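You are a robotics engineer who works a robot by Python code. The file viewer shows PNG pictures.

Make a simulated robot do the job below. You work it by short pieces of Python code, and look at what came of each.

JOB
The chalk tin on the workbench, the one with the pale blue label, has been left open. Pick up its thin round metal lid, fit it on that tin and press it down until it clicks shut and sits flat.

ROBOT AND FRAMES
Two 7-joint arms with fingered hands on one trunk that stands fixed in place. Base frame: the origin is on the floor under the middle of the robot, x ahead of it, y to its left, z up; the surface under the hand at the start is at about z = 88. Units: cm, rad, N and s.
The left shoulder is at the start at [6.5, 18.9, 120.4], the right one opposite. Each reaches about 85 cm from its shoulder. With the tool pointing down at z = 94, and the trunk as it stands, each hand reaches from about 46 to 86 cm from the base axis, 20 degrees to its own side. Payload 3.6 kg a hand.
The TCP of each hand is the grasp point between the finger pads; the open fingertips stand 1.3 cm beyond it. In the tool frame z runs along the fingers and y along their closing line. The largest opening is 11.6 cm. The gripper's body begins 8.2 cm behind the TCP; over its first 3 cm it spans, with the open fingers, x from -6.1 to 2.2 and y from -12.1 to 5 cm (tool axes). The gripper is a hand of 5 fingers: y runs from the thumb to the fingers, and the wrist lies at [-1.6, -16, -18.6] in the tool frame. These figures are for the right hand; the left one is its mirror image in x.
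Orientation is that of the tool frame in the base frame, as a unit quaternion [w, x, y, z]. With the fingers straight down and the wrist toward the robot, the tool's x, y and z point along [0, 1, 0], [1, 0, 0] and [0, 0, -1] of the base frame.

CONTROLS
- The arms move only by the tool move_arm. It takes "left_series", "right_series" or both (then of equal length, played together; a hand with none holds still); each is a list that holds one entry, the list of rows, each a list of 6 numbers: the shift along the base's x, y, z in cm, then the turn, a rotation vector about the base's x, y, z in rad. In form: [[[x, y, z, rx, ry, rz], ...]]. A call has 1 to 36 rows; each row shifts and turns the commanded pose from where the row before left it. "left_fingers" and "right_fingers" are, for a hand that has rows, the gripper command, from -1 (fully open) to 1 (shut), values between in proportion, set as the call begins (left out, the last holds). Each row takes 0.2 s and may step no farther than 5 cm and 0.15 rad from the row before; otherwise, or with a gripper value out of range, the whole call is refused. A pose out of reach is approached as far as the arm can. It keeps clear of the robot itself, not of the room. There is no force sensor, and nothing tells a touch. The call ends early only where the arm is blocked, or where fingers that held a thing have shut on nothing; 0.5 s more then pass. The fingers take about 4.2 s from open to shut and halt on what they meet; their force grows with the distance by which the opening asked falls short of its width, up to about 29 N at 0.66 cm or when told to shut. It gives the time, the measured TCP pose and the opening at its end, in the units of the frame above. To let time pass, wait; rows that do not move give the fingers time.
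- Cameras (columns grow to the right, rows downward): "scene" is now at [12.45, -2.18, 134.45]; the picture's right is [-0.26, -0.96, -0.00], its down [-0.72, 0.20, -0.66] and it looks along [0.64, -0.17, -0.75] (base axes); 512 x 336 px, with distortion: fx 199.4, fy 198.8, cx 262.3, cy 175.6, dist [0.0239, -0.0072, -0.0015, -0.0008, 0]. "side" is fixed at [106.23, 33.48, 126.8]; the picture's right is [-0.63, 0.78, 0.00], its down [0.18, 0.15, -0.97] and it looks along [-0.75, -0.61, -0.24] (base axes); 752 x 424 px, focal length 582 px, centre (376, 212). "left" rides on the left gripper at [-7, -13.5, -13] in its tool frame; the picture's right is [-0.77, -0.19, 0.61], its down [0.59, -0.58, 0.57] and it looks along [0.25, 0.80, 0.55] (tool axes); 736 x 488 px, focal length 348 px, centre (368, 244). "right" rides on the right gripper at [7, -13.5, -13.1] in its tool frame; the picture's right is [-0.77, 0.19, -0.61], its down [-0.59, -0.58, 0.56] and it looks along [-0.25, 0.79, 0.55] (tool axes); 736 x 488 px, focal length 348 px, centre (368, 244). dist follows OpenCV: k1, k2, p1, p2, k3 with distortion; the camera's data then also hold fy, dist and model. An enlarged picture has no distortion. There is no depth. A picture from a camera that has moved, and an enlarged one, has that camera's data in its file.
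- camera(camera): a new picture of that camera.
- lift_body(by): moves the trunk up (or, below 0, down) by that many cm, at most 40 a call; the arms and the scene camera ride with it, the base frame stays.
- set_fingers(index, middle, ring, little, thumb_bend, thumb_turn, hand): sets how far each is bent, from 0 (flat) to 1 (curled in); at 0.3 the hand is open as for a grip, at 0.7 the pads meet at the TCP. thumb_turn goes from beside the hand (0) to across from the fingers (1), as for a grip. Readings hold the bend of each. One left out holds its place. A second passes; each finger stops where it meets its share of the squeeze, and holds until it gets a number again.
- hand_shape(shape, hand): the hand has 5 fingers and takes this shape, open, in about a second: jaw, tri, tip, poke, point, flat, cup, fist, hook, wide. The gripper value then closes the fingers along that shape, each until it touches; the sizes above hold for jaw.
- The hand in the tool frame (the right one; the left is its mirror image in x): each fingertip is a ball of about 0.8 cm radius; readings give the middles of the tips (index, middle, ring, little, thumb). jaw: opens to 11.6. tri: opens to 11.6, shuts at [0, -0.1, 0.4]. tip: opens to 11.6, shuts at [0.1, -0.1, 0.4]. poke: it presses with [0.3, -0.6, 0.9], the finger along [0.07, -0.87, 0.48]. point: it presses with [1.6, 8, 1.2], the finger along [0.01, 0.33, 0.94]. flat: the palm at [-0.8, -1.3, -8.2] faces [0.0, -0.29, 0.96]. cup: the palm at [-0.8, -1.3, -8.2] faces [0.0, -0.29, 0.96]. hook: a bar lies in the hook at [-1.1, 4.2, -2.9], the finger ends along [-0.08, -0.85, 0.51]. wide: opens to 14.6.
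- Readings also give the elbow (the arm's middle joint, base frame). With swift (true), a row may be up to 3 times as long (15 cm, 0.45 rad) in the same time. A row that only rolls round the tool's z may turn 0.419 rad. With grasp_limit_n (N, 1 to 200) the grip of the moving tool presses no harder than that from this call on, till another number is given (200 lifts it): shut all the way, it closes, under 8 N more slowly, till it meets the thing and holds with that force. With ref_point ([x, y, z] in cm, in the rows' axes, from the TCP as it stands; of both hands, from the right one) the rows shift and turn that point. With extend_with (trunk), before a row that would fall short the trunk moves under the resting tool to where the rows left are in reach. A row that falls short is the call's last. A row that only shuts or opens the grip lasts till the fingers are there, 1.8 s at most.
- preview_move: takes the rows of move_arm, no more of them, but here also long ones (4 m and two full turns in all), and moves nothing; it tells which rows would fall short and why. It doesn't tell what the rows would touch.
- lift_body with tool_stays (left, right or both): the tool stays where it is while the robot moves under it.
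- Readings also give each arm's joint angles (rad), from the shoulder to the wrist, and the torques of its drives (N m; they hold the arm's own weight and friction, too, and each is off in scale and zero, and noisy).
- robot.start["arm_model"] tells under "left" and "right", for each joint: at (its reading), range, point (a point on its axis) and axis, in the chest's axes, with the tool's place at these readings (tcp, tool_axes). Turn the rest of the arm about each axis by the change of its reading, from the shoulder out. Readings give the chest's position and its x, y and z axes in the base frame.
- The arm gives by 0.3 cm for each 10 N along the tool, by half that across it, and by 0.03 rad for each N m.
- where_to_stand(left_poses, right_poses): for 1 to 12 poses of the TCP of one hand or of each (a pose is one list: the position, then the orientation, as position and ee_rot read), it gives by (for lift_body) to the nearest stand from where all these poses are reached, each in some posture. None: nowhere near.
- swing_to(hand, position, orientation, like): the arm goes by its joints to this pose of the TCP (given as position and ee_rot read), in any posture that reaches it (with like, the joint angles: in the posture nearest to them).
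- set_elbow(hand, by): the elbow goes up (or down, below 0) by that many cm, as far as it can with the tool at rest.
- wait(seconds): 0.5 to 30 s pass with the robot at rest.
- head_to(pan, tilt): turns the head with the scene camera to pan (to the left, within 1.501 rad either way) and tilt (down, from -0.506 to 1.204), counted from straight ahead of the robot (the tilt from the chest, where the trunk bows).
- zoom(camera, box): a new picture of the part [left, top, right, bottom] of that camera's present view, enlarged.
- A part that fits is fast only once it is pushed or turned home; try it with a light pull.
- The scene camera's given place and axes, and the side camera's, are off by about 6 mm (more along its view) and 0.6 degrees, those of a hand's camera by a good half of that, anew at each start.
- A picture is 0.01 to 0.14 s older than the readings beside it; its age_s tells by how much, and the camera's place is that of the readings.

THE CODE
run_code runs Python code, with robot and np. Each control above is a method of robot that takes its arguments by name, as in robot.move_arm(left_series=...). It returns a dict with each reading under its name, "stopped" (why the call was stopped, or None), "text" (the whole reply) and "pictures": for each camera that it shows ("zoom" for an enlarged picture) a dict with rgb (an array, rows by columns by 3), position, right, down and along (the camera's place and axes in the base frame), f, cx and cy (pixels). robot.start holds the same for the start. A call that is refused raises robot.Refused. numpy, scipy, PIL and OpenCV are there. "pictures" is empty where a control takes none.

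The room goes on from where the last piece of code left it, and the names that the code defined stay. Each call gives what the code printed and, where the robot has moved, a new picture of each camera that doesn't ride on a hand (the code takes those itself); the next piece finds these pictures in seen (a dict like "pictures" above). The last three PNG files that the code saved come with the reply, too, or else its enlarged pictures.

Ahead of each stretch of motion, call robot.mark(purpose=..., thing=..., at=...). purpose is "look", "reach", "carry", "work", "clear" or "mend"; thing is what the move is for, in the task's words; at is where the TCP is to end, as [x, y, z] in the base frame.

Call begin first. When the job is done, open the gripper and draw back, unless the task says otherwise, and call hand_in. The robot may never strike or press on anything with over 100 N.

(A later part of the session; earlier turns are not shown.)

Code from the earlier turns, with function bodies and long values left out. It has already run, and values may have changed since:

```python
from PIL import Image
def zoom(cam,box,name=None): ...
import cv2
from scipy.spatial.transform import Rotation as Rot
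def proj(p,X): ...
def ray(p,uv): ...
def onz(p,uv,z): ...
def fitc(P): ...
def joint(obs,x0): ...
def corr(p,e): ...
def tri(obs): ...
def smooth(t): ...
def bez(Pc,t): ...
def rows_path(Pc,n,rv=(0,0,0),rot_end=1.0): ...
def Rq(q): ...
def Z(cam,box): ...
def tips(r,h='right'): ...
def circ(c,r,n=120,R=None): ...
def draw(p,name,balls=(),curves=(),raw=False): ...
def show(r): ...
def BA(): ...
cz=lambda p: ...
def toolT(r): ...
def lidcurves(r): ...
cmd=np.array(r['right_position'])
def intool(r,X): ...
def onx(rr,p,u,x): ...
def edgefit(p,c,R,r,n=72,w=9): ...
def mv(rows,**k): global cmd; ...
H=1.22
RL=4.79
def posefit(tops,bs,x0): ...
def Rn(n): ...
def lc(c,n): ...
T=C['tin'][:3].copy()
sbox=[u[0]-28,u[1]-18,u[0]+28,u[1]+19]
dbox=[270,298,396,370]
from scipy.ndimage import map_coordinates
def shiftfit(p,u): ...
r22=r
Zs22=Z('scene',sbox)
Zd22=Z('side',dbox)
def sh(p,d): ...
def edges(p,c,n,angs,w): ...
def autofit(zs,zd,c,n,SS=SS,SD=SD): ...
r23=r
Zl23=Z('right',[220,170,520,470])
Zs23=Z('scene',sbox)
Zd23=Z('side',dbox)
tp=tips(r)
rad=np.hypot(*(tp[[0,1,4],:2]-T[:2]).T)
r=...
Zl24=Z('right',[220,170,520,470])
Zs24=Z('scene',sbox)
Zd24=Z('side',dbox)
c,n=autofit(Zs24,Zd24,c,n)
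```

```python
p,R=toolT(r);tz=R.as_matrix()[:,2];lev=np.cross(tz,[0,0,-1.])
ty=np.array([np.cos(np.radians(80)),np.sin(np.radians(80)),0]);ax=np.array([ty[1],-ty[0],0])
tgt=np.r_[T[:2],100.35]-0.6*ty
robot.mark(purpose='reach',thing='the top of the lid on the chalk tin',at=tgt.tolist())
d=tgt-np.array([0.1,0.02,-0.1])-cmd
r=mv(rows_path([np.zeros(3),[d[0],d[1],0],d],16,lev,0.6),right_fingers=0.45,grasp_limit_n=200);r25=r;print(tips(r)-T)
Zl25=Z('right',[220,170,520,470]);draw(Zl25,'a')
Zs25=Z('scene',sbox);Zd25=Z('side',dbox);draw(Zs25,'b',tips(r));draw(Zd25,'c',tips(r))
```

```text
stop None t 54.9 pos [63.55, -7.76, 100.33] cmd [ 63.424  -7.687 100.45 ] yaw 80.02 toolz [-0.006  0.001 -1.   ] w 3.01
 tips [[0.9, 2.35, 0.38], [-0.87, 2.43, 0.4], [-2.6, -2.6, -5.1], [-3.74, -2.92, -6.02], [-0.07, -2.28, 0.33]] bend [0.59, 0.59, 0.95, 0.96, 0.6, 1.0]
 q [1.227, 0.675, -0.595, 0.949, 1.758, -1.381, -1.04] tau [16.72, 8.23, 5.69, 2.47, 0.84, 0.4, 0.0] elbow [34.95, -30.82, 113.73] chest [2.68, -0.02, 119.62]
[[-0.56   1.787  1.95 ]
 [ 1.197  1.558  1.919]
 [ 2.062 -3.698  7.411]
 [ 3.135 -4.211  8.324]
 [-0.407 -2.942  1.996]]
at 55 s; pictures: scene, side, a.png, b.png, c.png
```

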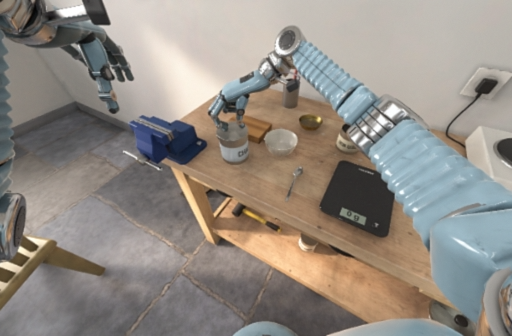

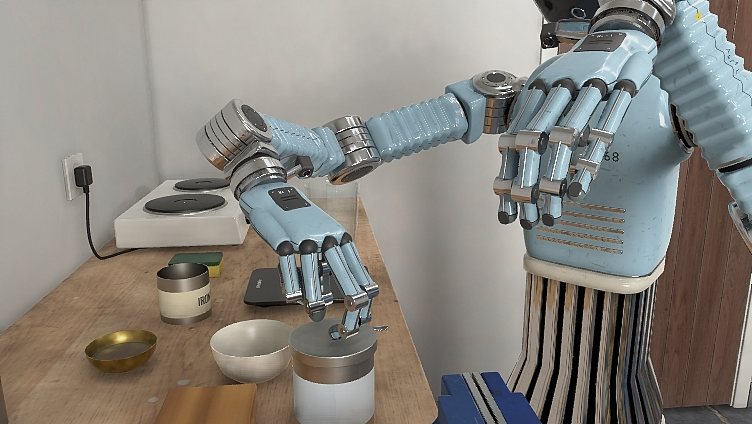

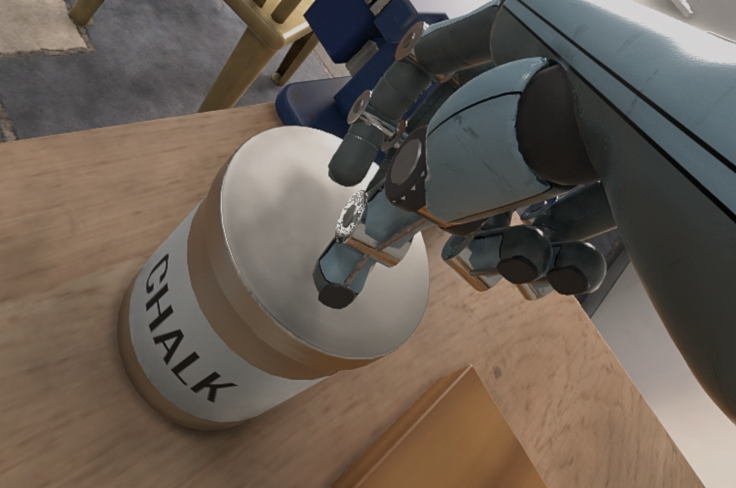

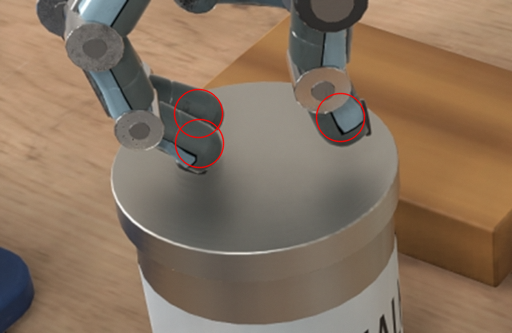

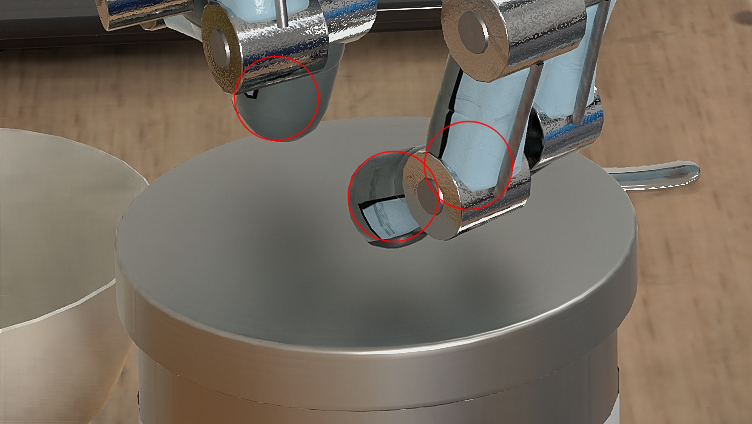

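```python
robot.mark(purpose='work',thing='the lid on the chalk tin',at=[63.55,-7.6,99.2])
r=mv(rows_path([np.zeros(3),[0.03,0.15,-0.5],[0.03,0.15,-1.2],[0.03,0.15,-1.9]],10));r26=r;print(tips(r)-T)
print('dtau',np.array(r['right_joint torques'])-r25['right_joint torques'])
Zl26=Z('right',[220,170,520,470]);draw(Zl26,'a')
Zs26=Z('scene',sbox);Zd26=Z('side',dbox)
c,n=autofit(Zs26,Zd26,T+[0,0,.28],n)
```

```text
stop None t 57.3 pos [63.52, -7.36, 99.58] cmd [63.454 -7.537 98.55 ] yaw 79.9 toolz [-0.001  0.016 -1.   ] w 3.06
 tips [[0.96, 2.32, 0.35], [-0.98, 2.29, 0.37], [-2.6, -2.6, -5.1], [-3.74, -2.92, -6.02], [-0.03, -2.41, 0.41]] bend [0.6, 0.6, 0.95, 0.96, 0.6, 1.0]
 q [1.21, 0.663, -0.586, 0.941, 1.759, -1.365, -1.059] tau [8.34, 5.44, -0.62, 0.94, -1.11, -0.52, -0.42] elbow [34.59, -30.39, 112.95] chest [2.48, -0.0, 119.61]
[[-0.647  2.174  1.265]
 [ 1.258  1.804  1.238]
 [ 1.998 -3.381  6.625]
 [ 3.065 -3.911  7.536]
 [-0.502 -2.655  1.127]]
dtau [-8.38 -2.79 -6.31 -1.53 -1.95 -0.92 -0.42]
lid top rel. tin rim [-0.055  0.082  0.409] n [-0.002  0.011  1.   ] 0.04291107661636356
at 57 s; pictures: scene, side, a.png, b.png, c.png
```

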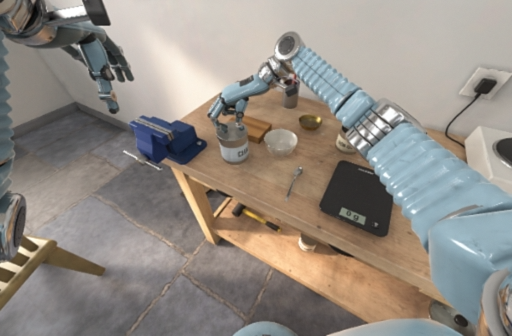

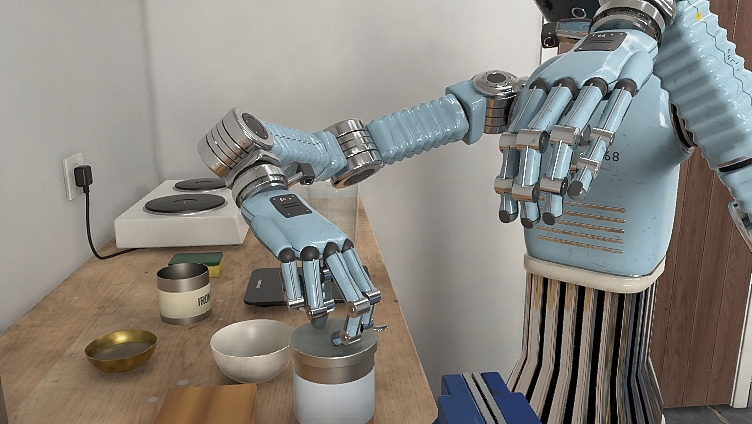

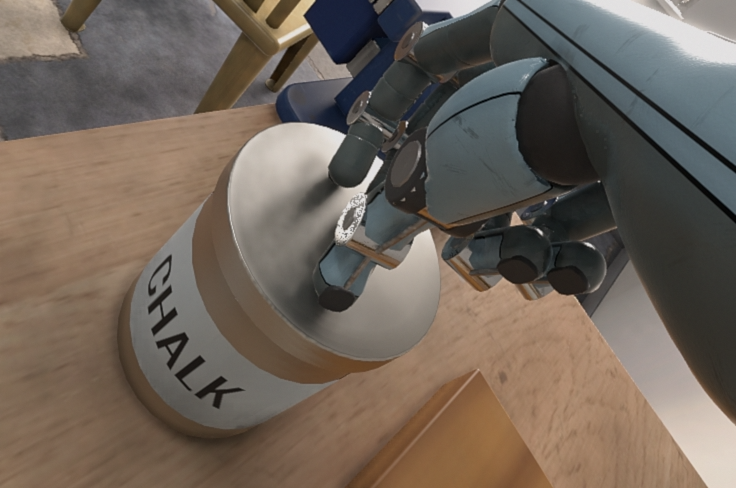

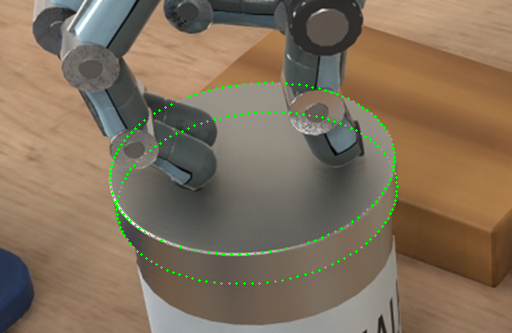

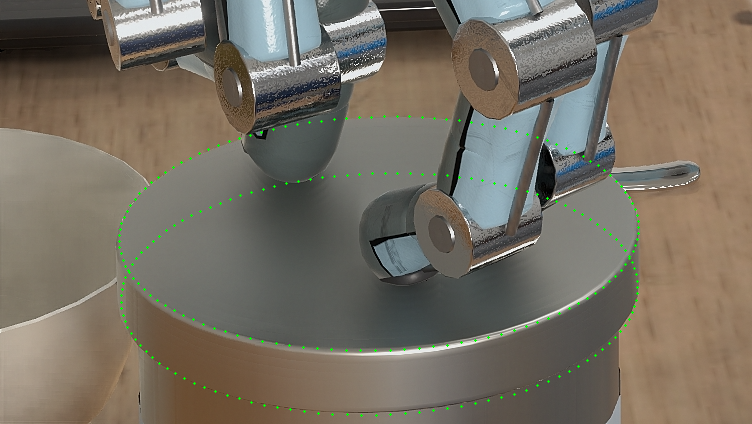

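```python
AM=robot.start['arm_model']['right']
def jac(r):
    pts_=np.array(AM['point']+[AM['tcp']],float);axs=np.array(AM['axis'],float);dq=np.array(r['right_joint angles'])-AM['at']
    for i in range(7):
        Rr=Rot.from_rotvec(axs[i]*dq[i]);pts_[i+1:]=pts_[i]+Rr.apply(pts_[i+1:]-pts_[i])
        if i<6: axs[i+1:]=Rr.apply(axs[i+1:])
    B=np.array(r['chest axes']);pts_=pts_@B+r['chest position'];axs=axs@B
    return np.cross(axs,pts_[7]-pts_[:7])/100,axs,pts_[7]
def force(r,r0):
    J,A,tcp=jac(r);dt=np.array(r['right_joint torques'])-r0['right_joint torques']
    W=np.array([1,1,1.5,2,5,5,5.])
    F=np.linalg.lstsq(J*W[:,None],dt*W,rcond=None)[0];print('F',F,'res',dt-J@F);return F
print(jac(r26)[2]);force(r26,r25);force(r23,r22)
```

```text
[63.472 -7.343 99.668]
F [  0.202   2.894 -16.492] res [ 0.39   0.649 -0.649  0.433  0.003  0.006 -0.257]
F [ 0.121  1.837 -5.562] res [-0.383 -0.295  0.403 -0.235  0.05  -0.02  -0.171]
at 57 s; pictures: none, as the robot has not moved
```

```python
r=mv(rows_path([np.zeros(3),[0,-0.25,-1.1]],6));r27=r;print(tips(r)-T);force(r,r25)
Zl27=Z('right',[220,170,520,470]);draw(Zl27,'a')
Zs27=Z('scene',sbox);Zd27=Z('side',dbox)
c,n=autofit(Zs27,Zd27,T+[0,0,.28],n)
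```

```text
stop None t 59.0 pos [63.63, -7.34, 99.5] cmd [63.454 -7.787 97.45 ] yaw 80.02 toolz [ 0.01   0.025 -1.   ] w 3.1
 tips [[0.91, 2.18, 0.28], [-1.0, 2.18, 0.27], [-2.46, -2.59, -5.49], [-3.67, -2.87, -6.34], [-0.03, -2.41, 0.41]] bend [0.61, 0.6, 0.97, 0.98, 0.59, 1.0]
 q [1.203, 0.661, -0.579, 0.941, 1.761, -1.358, -1.075] tau [0.64, 5.87, -5.38, -1.15, -3.0, -1.25, -0.68] elbow [34.3, -30.45, 112.77] chest [2.38, 0.06, 119.61]
[[-0.514  2.047  1.268]
 [ 1.367  1.716  1.289]
 [ 1.919 -3.379  6.929]
 [ 3.054 -3.886  7.778]
 [-0.382 -2.632  1.022]]
F [  0.761   2.078 -28.654] res [-0.351  1.823 -1.204  0.62   0.135  0.082 -0.344]
lid top rel. tin rim [-0.056  0.048  0.402] n [-0.002  0.004  1.   ] 0.04816756448181731
at 59 s; pictures: scene, side, a.png, b.png, c.png
```

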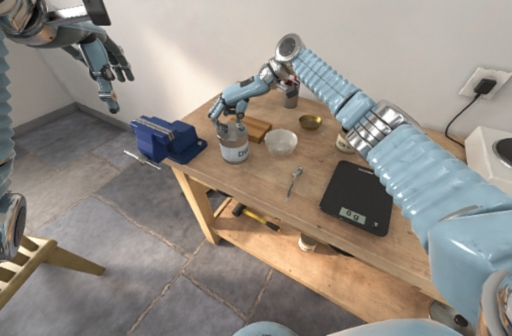

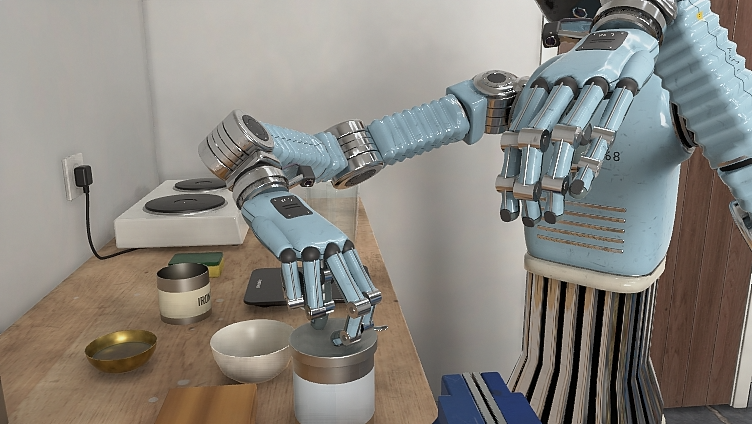

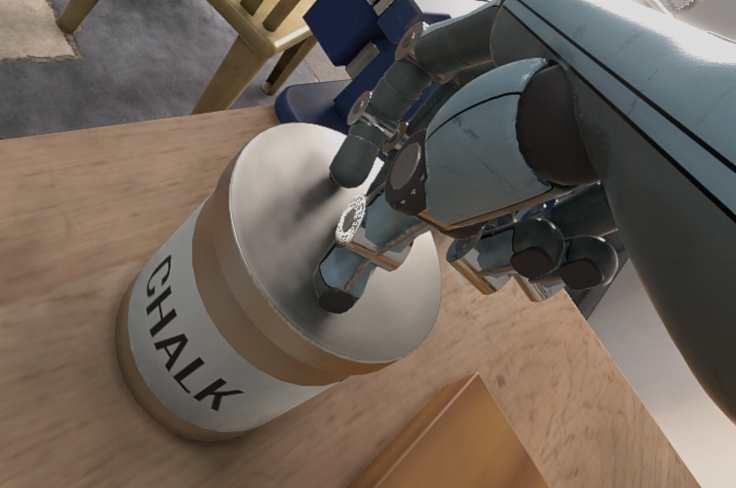

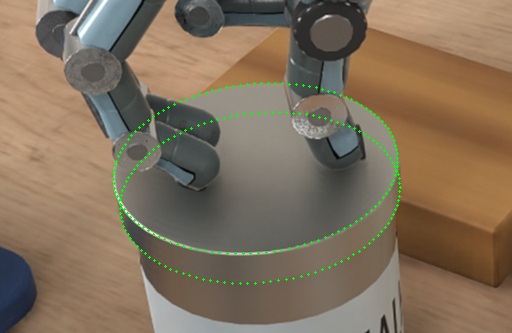

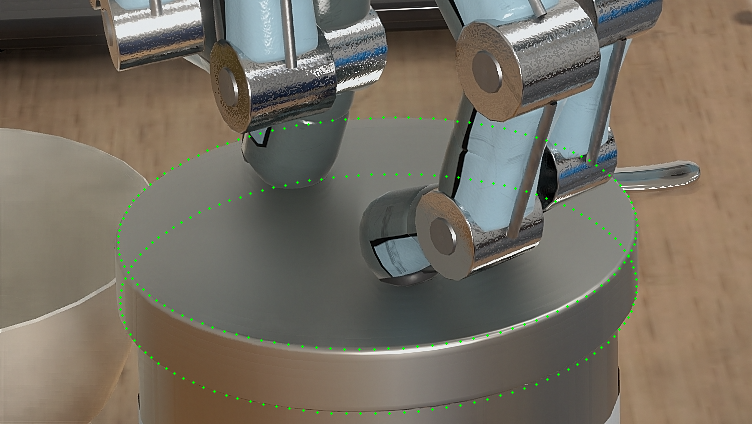

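```python
print(r25['chest axes'],r27['chest axes'])
r=mv(rows_path([np.zeros(3),[-0.05,-0.12,-0.7]],4));r28=r;print(tips(r)-T);force(r,r25)
Zl28=Z('right',[220,170,520,470]);draw(Zl28,'a')
Zs28=Z('scene',sbox);Zd28=Z('side',dbox)
c,n=autofit(Zs28,Zd28,T+[0,0,.28],n)
```

```text
[[0.9962, 0.0, -0.0868], [0.0, 1.0, 0.0], [0.0868, 0.0, 0.9962]] [[0.9965, 0.0004, -0.084], [-0.0004, 1.0, -0.0005], [0.084, 0.0005, 0.9965]]
stop None t 59.9 pos [63.46, -7.32, 99.57] cmd [63.404 -7.907 96.75 ] yaw 80.14 toolz [ 0.014  0.027 -1.   ] w 3.1
 tips [[0.97, 2.26, 0.14], [-1.04, 2.34, 0.25], [-2.52, -2.67, -5.38], [-3.71, -2.94, -6.32], [-0.03, -2.41, 0.41]] bend [0.61, 0.6, 0.96, 0.97, 0.59, 1.0]
 q [1.199, 0.661, -0.578, 0.941, 1.761, -1.356, -1.08] tau [-4.26, 3.58, -8.59, -2.67, -3.89, -1.71, -0.88] elbow [34.3, -30.45, 112.77] chest [2.29, 0.14, 119.73]
[[-0.735  2.152  1.482]
 [ 1.26   1.889  1.393]
 [ 1.78  -3.45   6.89 ]
 [ 2.892 -3.946  7.833]
 [-0.546 -2.612  1.086]]
F [  1.011   4.337 -37.891] res [-0.465  1.802 -1.254  0.114  0.261  0.083 -0.462]
lid top rel. tin rim [-0.061  0.019  0.396] n [-0.003 -0.     1.   ] 0.04464616759813947
at 60 s; pictures: scene, side, a.png, b.png, c.png
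```

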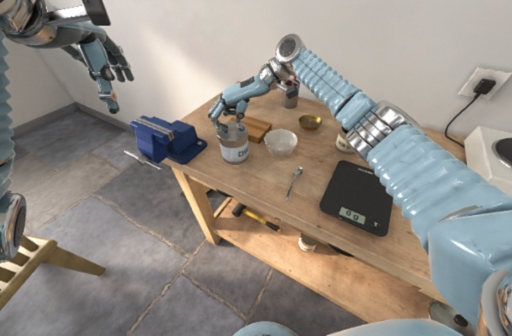

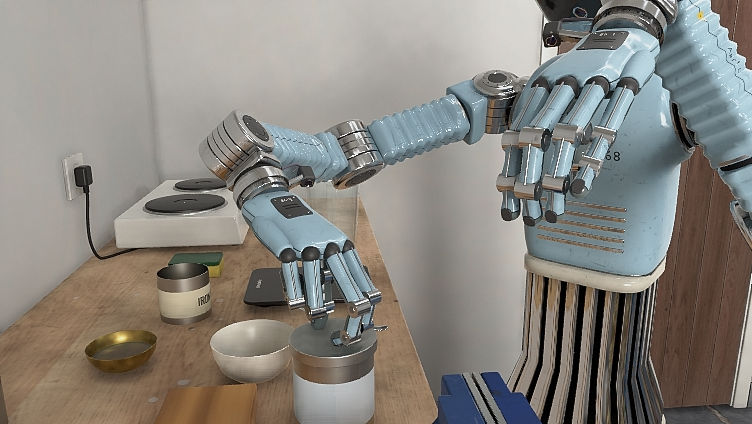

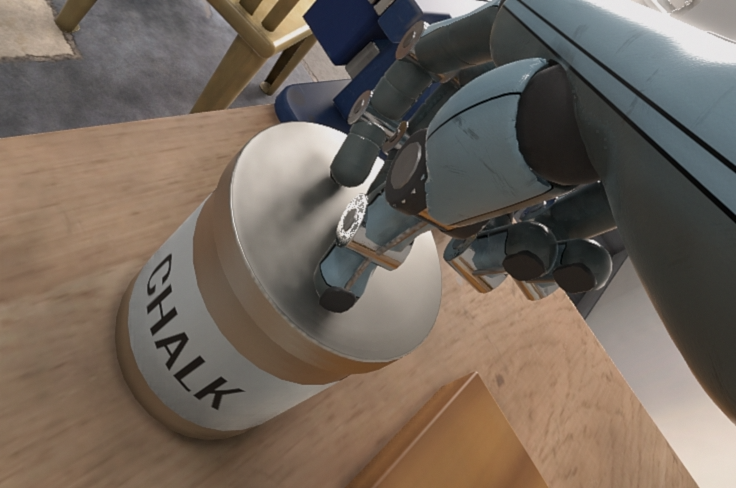

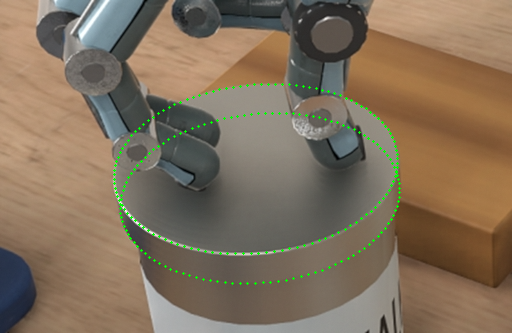

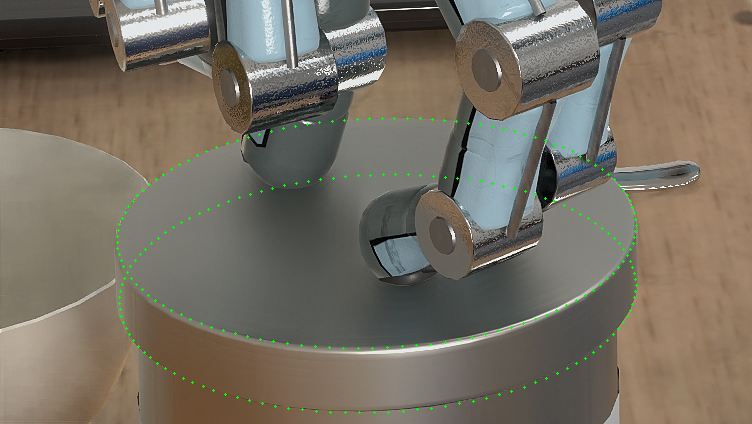

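```python
robot.mark(purpose='reach',thing='the lid on the chalk tin, for a light pull',at=[63.6,-7.0,98.15])
r=mv(rows_path([np.zeros(3),[0.05,0.37,3.3]],7))
tgt=np.r_[T[0]-0.04,T[1]+0.06,100.1]-np.array([0.1,0.0,-0.1])
r=mv(rows_path([cmd,tgt],15),right_fingers=-0.88);r29=r
tp=tips(r);rad=np.hypot(*(tp[[0,1,4],:2]-T[:2]).T);print(rad)
Zs29=Z('scene',sbox);Zd29=Z('side',dbox)
c,n=autofit(Zs29,Zd29,T+[0,0,.4],n)
if rad.min()>5.9 and np.hypot(*(c-T)[:2])<.2:
    r=mv(rows_path([np.zeros(3),[0,0,-1.95]],5));r30=r;print(tips(r)-T)
Zl30=Z('right',[220,170,520,470]);draw(Zl30,'a')
```

```text
stop None t 61.5 pos [63.46, -7.52, 100.03] cmd [ 63.454  -7.537 100.05 ] yaw 80.02 toolz [-0.004  0.004 -1.   ] w 3.27
 tips [[0.91, 2.39, 0.49], [-1.01, 2.27, 0.38], [-2.52, -2.67, -5.38], [-3.67, -2.9, -6.1], [0.02, -2.44, 0.4]] bend [0.59, 0.59, 0.95, 0.97, 0.58, 1.0]
 q [1.216, 0.667, -0.581, 0.951, 1.745, -1.379, -1.047] tau [17.06, 9.41, 5.97, 3.07, 0.8, 0.36, 0.09] elbow [34.61, -30.64, 113.34] chest [2.58, 0.11, 119.63]
stop None t 65.8 pos [63.47, -7.01, 100.06] cmd [ 63.488  -7.016 100.2  ] yaw 80.02 toolz [-0.004  0.002 -1.   ] w 11.1
 tips [[0.87, 6.2, 0.36], [-0.98, 6.17, 0.5], [-2.66, -2.72, -5.12], [-3.63, -2.91, -6.06], [0.01, -6.33, 0.48]] bend [0.32, 0.33, 0.95, 0.96, 0.14, 0.98]
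 q [1.22, 0.66, -0.583, 0.958, 1.738, -1.375, -1.033] tau [16.61, 8.19, 5.84, 3.01, 0.8, 0.49, 0.13] elbow [35.06, -30.3, 113.43] chest [2.57, 0.11, 119.64]
[6.324 6.261 6.294]
lid top rel. tin rim [-0.048  0.05   0.421] n [-0.001  0.003  1.   ] 0.03536264970515
stop None t 67.3 pos [63.49, -6.93, 98.0] cmd [63.488 -7.016 98.25 ] yaw 80.02 toolz [-0.004  0.002 -1.   ] w 11.1
 tips [[0.87, 6.2, 0.36], [-0.98, 6.17, 0.5], [-2.66, -2.72, -5.12], [-3.63, -2.91, -6.06], [0.01, -6.33, 0.48]] bend [0.32, 0.33, 0.95, 0.96, 0.14, 0.98]
 q [1.192, 0.644, -0.583, 0.944, 1.728, -1.354, -1.063] tau [16.79, 7.95, 5.91, 2.77, 0.86, 0.45, -0.02] elbow [34.58, -30.06, 112.73] chest [2.57, 0.11, 119.64]
[[ 0.078  6.404 -0.351]
 [ 1.895  6.054 -0.499]
 [ 2.029 -3.006  5.1  ]
 [ 2.955 -3.364  6.035]
 [-1.248 -6.085 -0.495]]
at 67 s; pictures: scene, side, b.png, c.png, a.png
```

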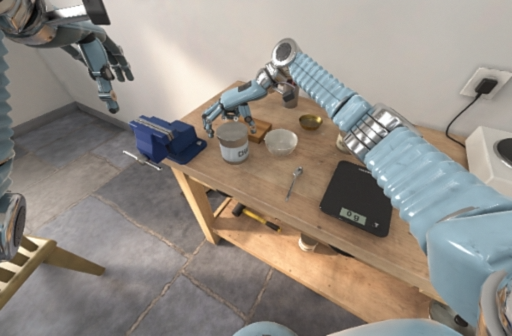

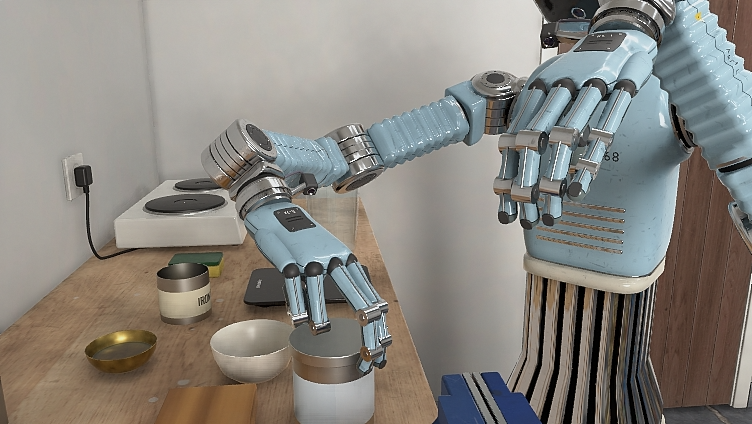

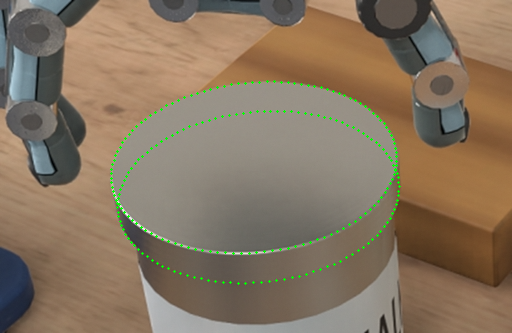

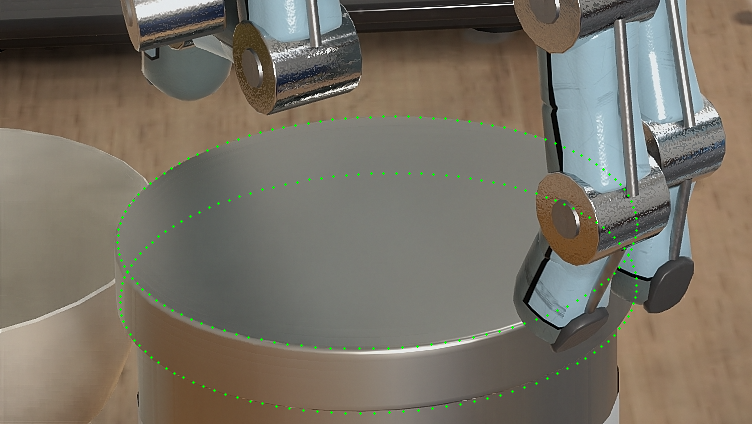

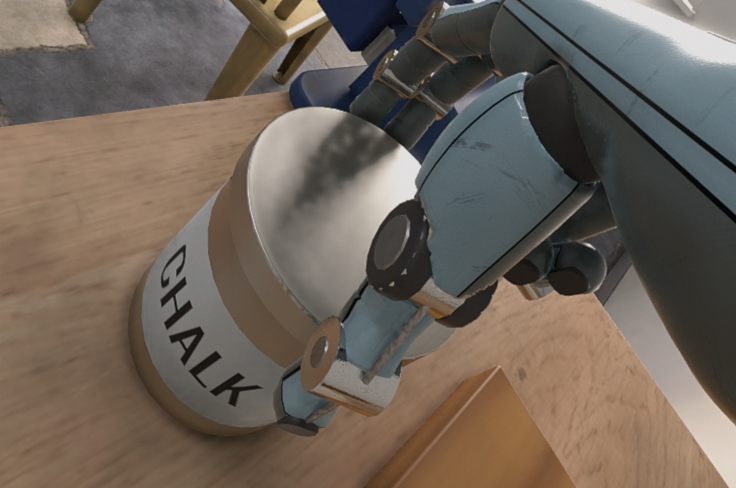

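```python
robot.mark(purpose='work',thing='the lid on the chalk tin, light pull',at=[63.55,-7.05,98.7])
r=mv([[0.05,-0.08,0.08,0,0,0]]+[[0]*6]*5,right_fingers=1,grasp_limit_n=10);r31=r;print(tips(r)-T)
b2=[255,310,415,424];sb2=[200,116,270,168]
A1=Z('side',b2);B1=Z('scene',sb2)
r=mv(rows_path([np.zeros(3),[0,0,0.65]],4));r32=r;force(r,r31)
A2=Z('side',b2);B2=Z('scene',sb2)
Image.fromarray(np.hstack([A1['rgb'][:,150:620],A2['rgb'][:,150:620]])).save('a.png')
Image.fromarray(np.hstack([B1['rgb'],B2['rgb']])).save('b.png')
draw(Z('right',[220,170,520,470]),'c')
```

```text
stop None t 68.9 pos [63.57, -7.21, 98.35] cmd [63.538 -7.096 98.33 ] yaw 80.02 toolz [-0.003 -0.008 -1.   ] w 9.4
 tips [[0.89, 5.34, 0.52], [-1.09, 5.39, 0.49], [-2.51, -2.74, -5.88], [-3.74, -2.88, -6.81], [0.0, -5.8, 0.37]] bend [0.39, 0.38, 0.99, 1.0, 0.37, 0.98]
 q [1.201, 0.648, -0.586, 0.942, 1.724, -1.361, -1.059] tau [15.2, 6.53, 5.12, 2.41, 0.81, 0.43, 0.01] elbow [34.93, -30.12, 112.82] chest [2.54, 0.1, 119.65]
[[-0.011  5.275 -0.217]
 [ 1.948  4.981 -0.19 ]
 [ 1.954 -3.222  6.244]
 [ 3.144 -3.566  7.174]
 [-1.065 -5.849  0.023]]
stop None t 70.0 pos [63.55, -7.13, 98.95] cmd [63.538 -7.096 98.98 ] yaw 80.02 toolz [-0.004 -0.004 -1.   ] w 9.4
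 tips [[0.89, 5.34, 0.52], [-1.09, 5.39, 0.49], [-2.61, -2.54, -6.53], [-3.76, -2.68, -7.19], [-0.06, -5.62, 0.45]] bend [0.39, 0.38, 1.0, 1.0, 0.38, 0.98]
 q [1.206, 0.649, -0.581, 0.942, 1.728, -1.367, -1.056] tau [16.26, 8.59, 6.06, 2.87, 0.95, 0.49, 0.03] elbow [34.91, -30.19, 112.61] chest [2.57, 0.11, 119.64]
F [-0.305 -2.105  3.361] res [-0.407  0.524 -0.139  0.375 -0.006  0.032  0.005]
at 70 s; pictures: scene, side, a.png, b.png, c.png
```

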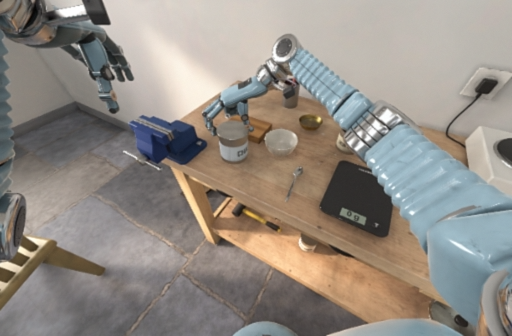

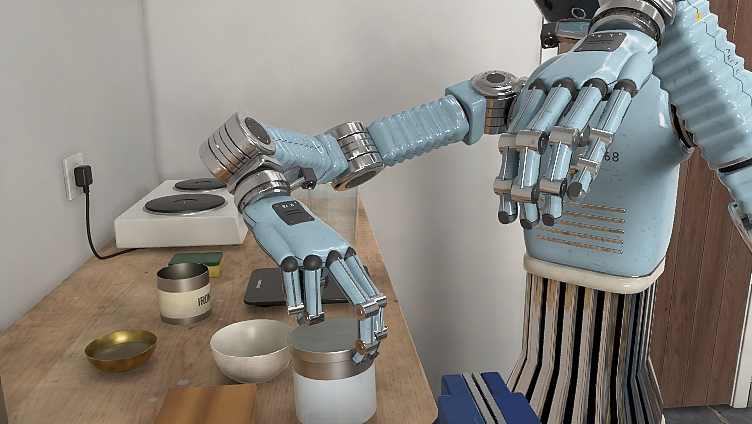

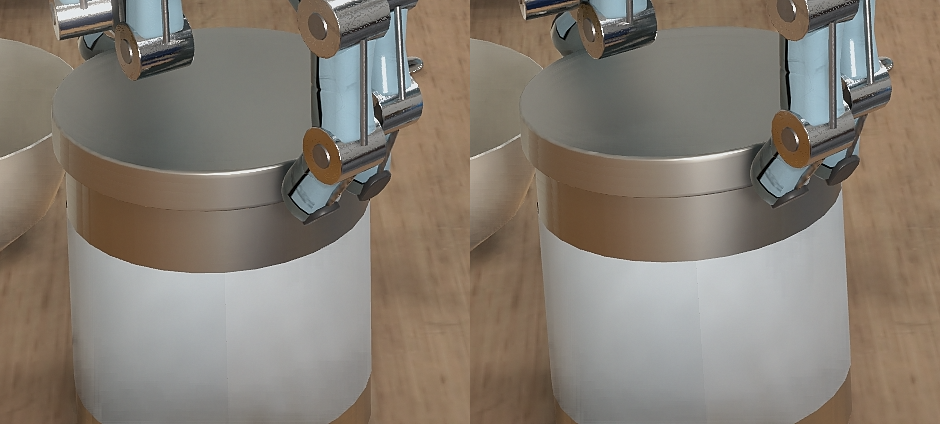

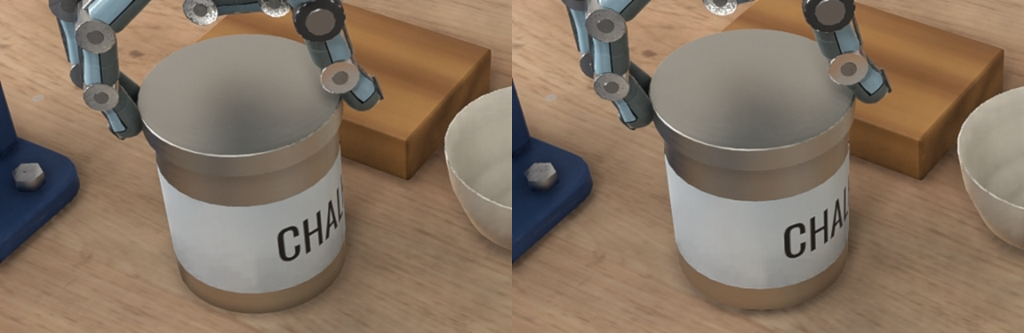

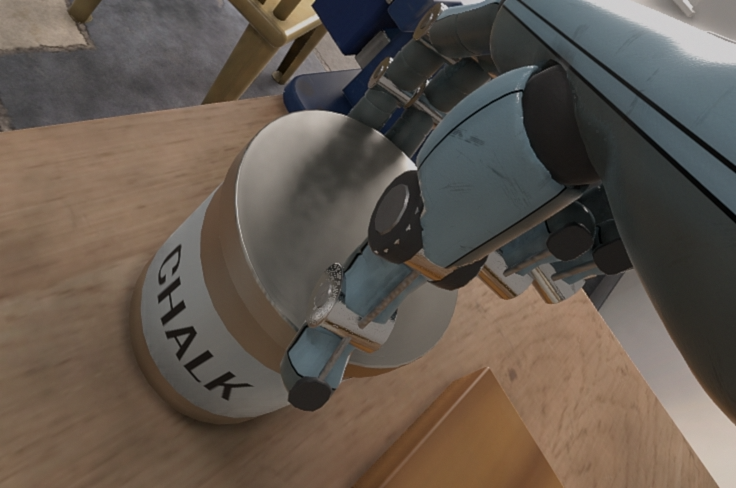

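```python
robot.mark(purpose='clear',thing='the closed chalk tin',at=[56,-20,112])
r=mv(rows_path([np.zeros(3),[0,0.05,-0.55]],3))
r=mv([[0]*6],right_fingers=-1);r33=r
Zs33=Z('scene',sbox);Zd33=Z('side',dbox)
c,n=autofit(Zs33,Zd33,T+[0,0.1,.4],np.array([0,0,1.]))
tp=tips(r);rad=np.hypot(*(tp[[0,1,4],:2]-c[:2]).T);print(rad)
draw(Z('right',[220,170,520,470]),'a')
```

```text
stop None t 70.7 pos [63.62, -7.07, 98.72] cmd [63.538 -7.046 98.43 ] yaw 80.02 toolz [-0.002 -0.002 -1.   ] w 9.4
 tips [[0.89, 5.34, 0.52], [-0.99, 5.34, 0.43], [-2.61, -2.54, -6.53], [-3.76, -2.68, -7.19], [0.0, -5.64, 0.34]] bend [0.39, 0.38, 1.0, 1.0, 0.38, 0.98]
 q [1.203, 0.646, -0.581, 0.941, 1.728, -1.363, -1.059] tau [13.37, 7.17, 3.77, 2.46, 0.3, 0.31, -0.04] elbow [34.89, -30.12, 112.36] chest [2.53, 0.06, 119.68]
stop None t 72.9 pos [63.52, -6.97, 98.32] cmd [63.538 -7.046 98.43 ] yaw 80.02 toolz [-0.004  0.002 -1.   ] w 10.74
 tips [[0.94, 6.6, 0.51], [-1.01, 6.57, 0.48], [-2.48, -2.59, -5.1], [-3.67, -2.91, -5.98], [-0.01, -6.71, 0.51]] bend [0.3, 0.3, 0.95, 0.96, 0.3, 0.97]
 q [1.197, 0.644, -0.579, 0.941, 1.728, -1.361, -1.063] tau [16.44, 8.83, 5.78, 3.22, 0.86, 0.42, 0.08] elbow [34.7, -30.22, 112.79] chest [2.58, 0.04, 119.66]
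lid top rel. tin rim [-0.012  0.2    0.421] n [-0.001  0.005  1.   ] 0.031606362544774655
[6.571 6.528 6.819]
at 74 s; pictures: scene, side, b.png, c.png, a.png
```

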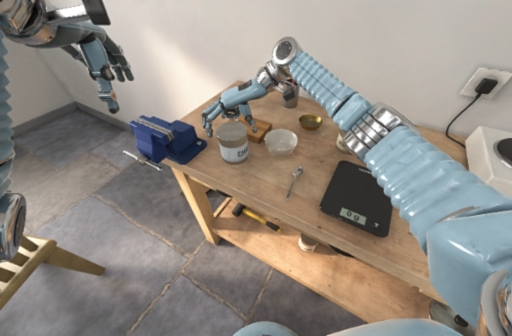

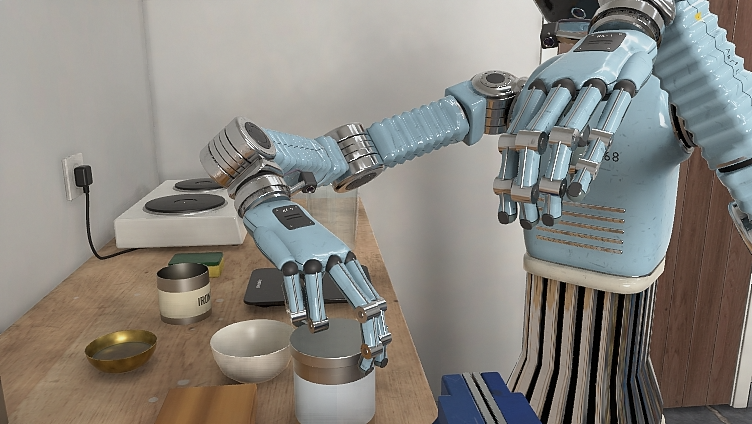

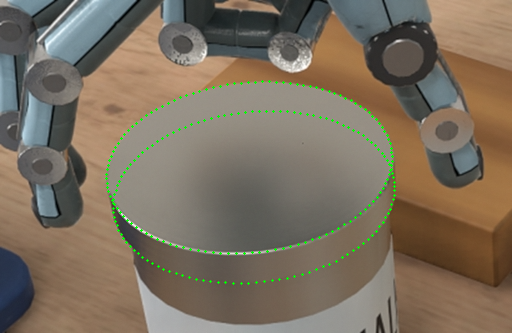

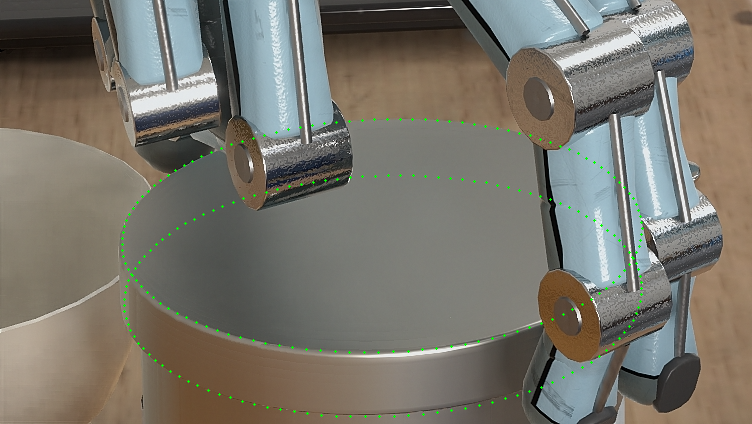

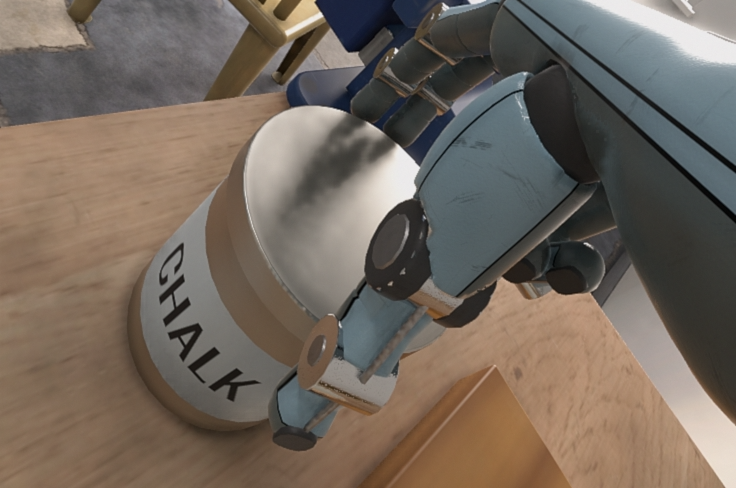

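```python
robot.mark(purpose='clear',thing='the closed chalk tin',at=[56,-20,112])
r=mv(rows_path([cmd,cmd+[0,0,6],cmd+[0,0,11],[56,-20,112]],13,(0,0,np.radians(-30))))
Zs34=Z('scene',sbox);Zd34=Z('side',dbox)
c,n=autofit(Zs34,Zd34,c,n)
draw(Z('scene',[205,110,315,200]),'a');draw(Z('side',[270,300,420,424]),'b');draw(Z('scene',[240,105,380,205]),'c')
```

```text
stop None t 77.7 pos [55.92, -19.98, 111.92] cmd [ 56. -20. 112.] yaw 49.87 toolz [ 0.001  0.002 -1.   ] w 10.74
 tips [[0.94, 6.6, 0.51], [-1.01, 6.57, 0.48], [-2.48, -2.59, -5.1], [-3.67, -2.91, -5.98], [-0.01, -6.71, 0.51]] bend [0.3, 0.3, 0.95, 0.96, 0.3, 0.97]
 q [0.967, 1.23, -0.365, 1.689, 1.717, -1.239, -0.276] tau [12.27, 11.05, 7.44, 0.41, 0.29, 0.81, -0.04] elbow [23.97, -44.8, 117.31] chest [2.57, 0.02, 119.65]
lid top rel. tin rim [-0.024  0.195  0.416] n [-0.004  0.005  1.   ] 0.03249301926132988
at 80 s; pictures: scene, side, a.png, b.png, c.png
```

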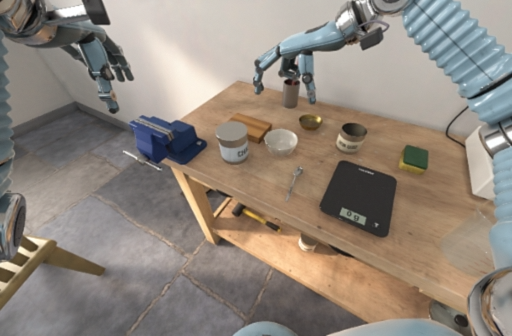

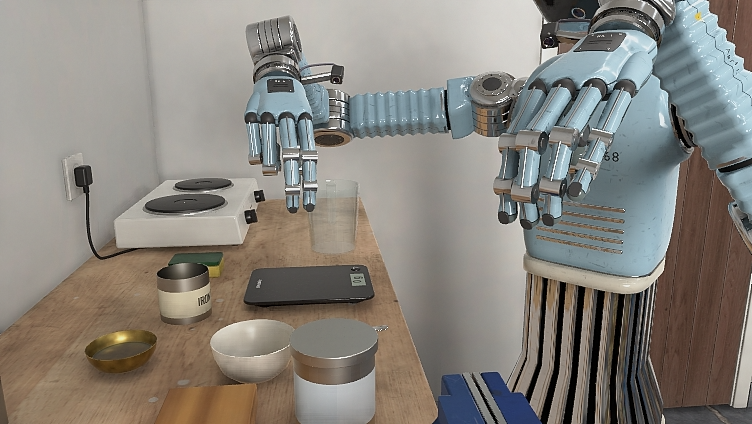

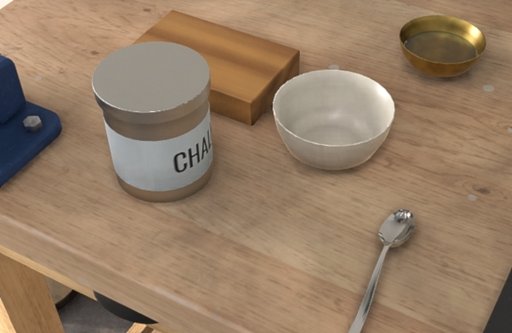

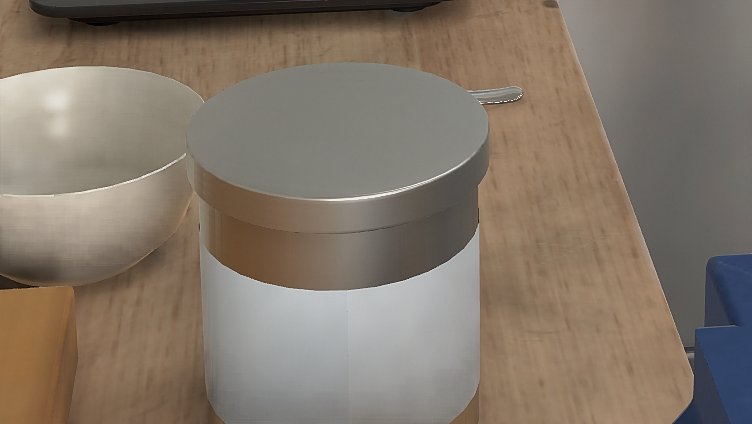

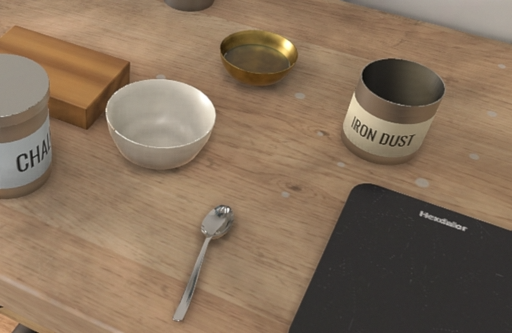

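Request:
hand_in()

```text
Handed in.
```

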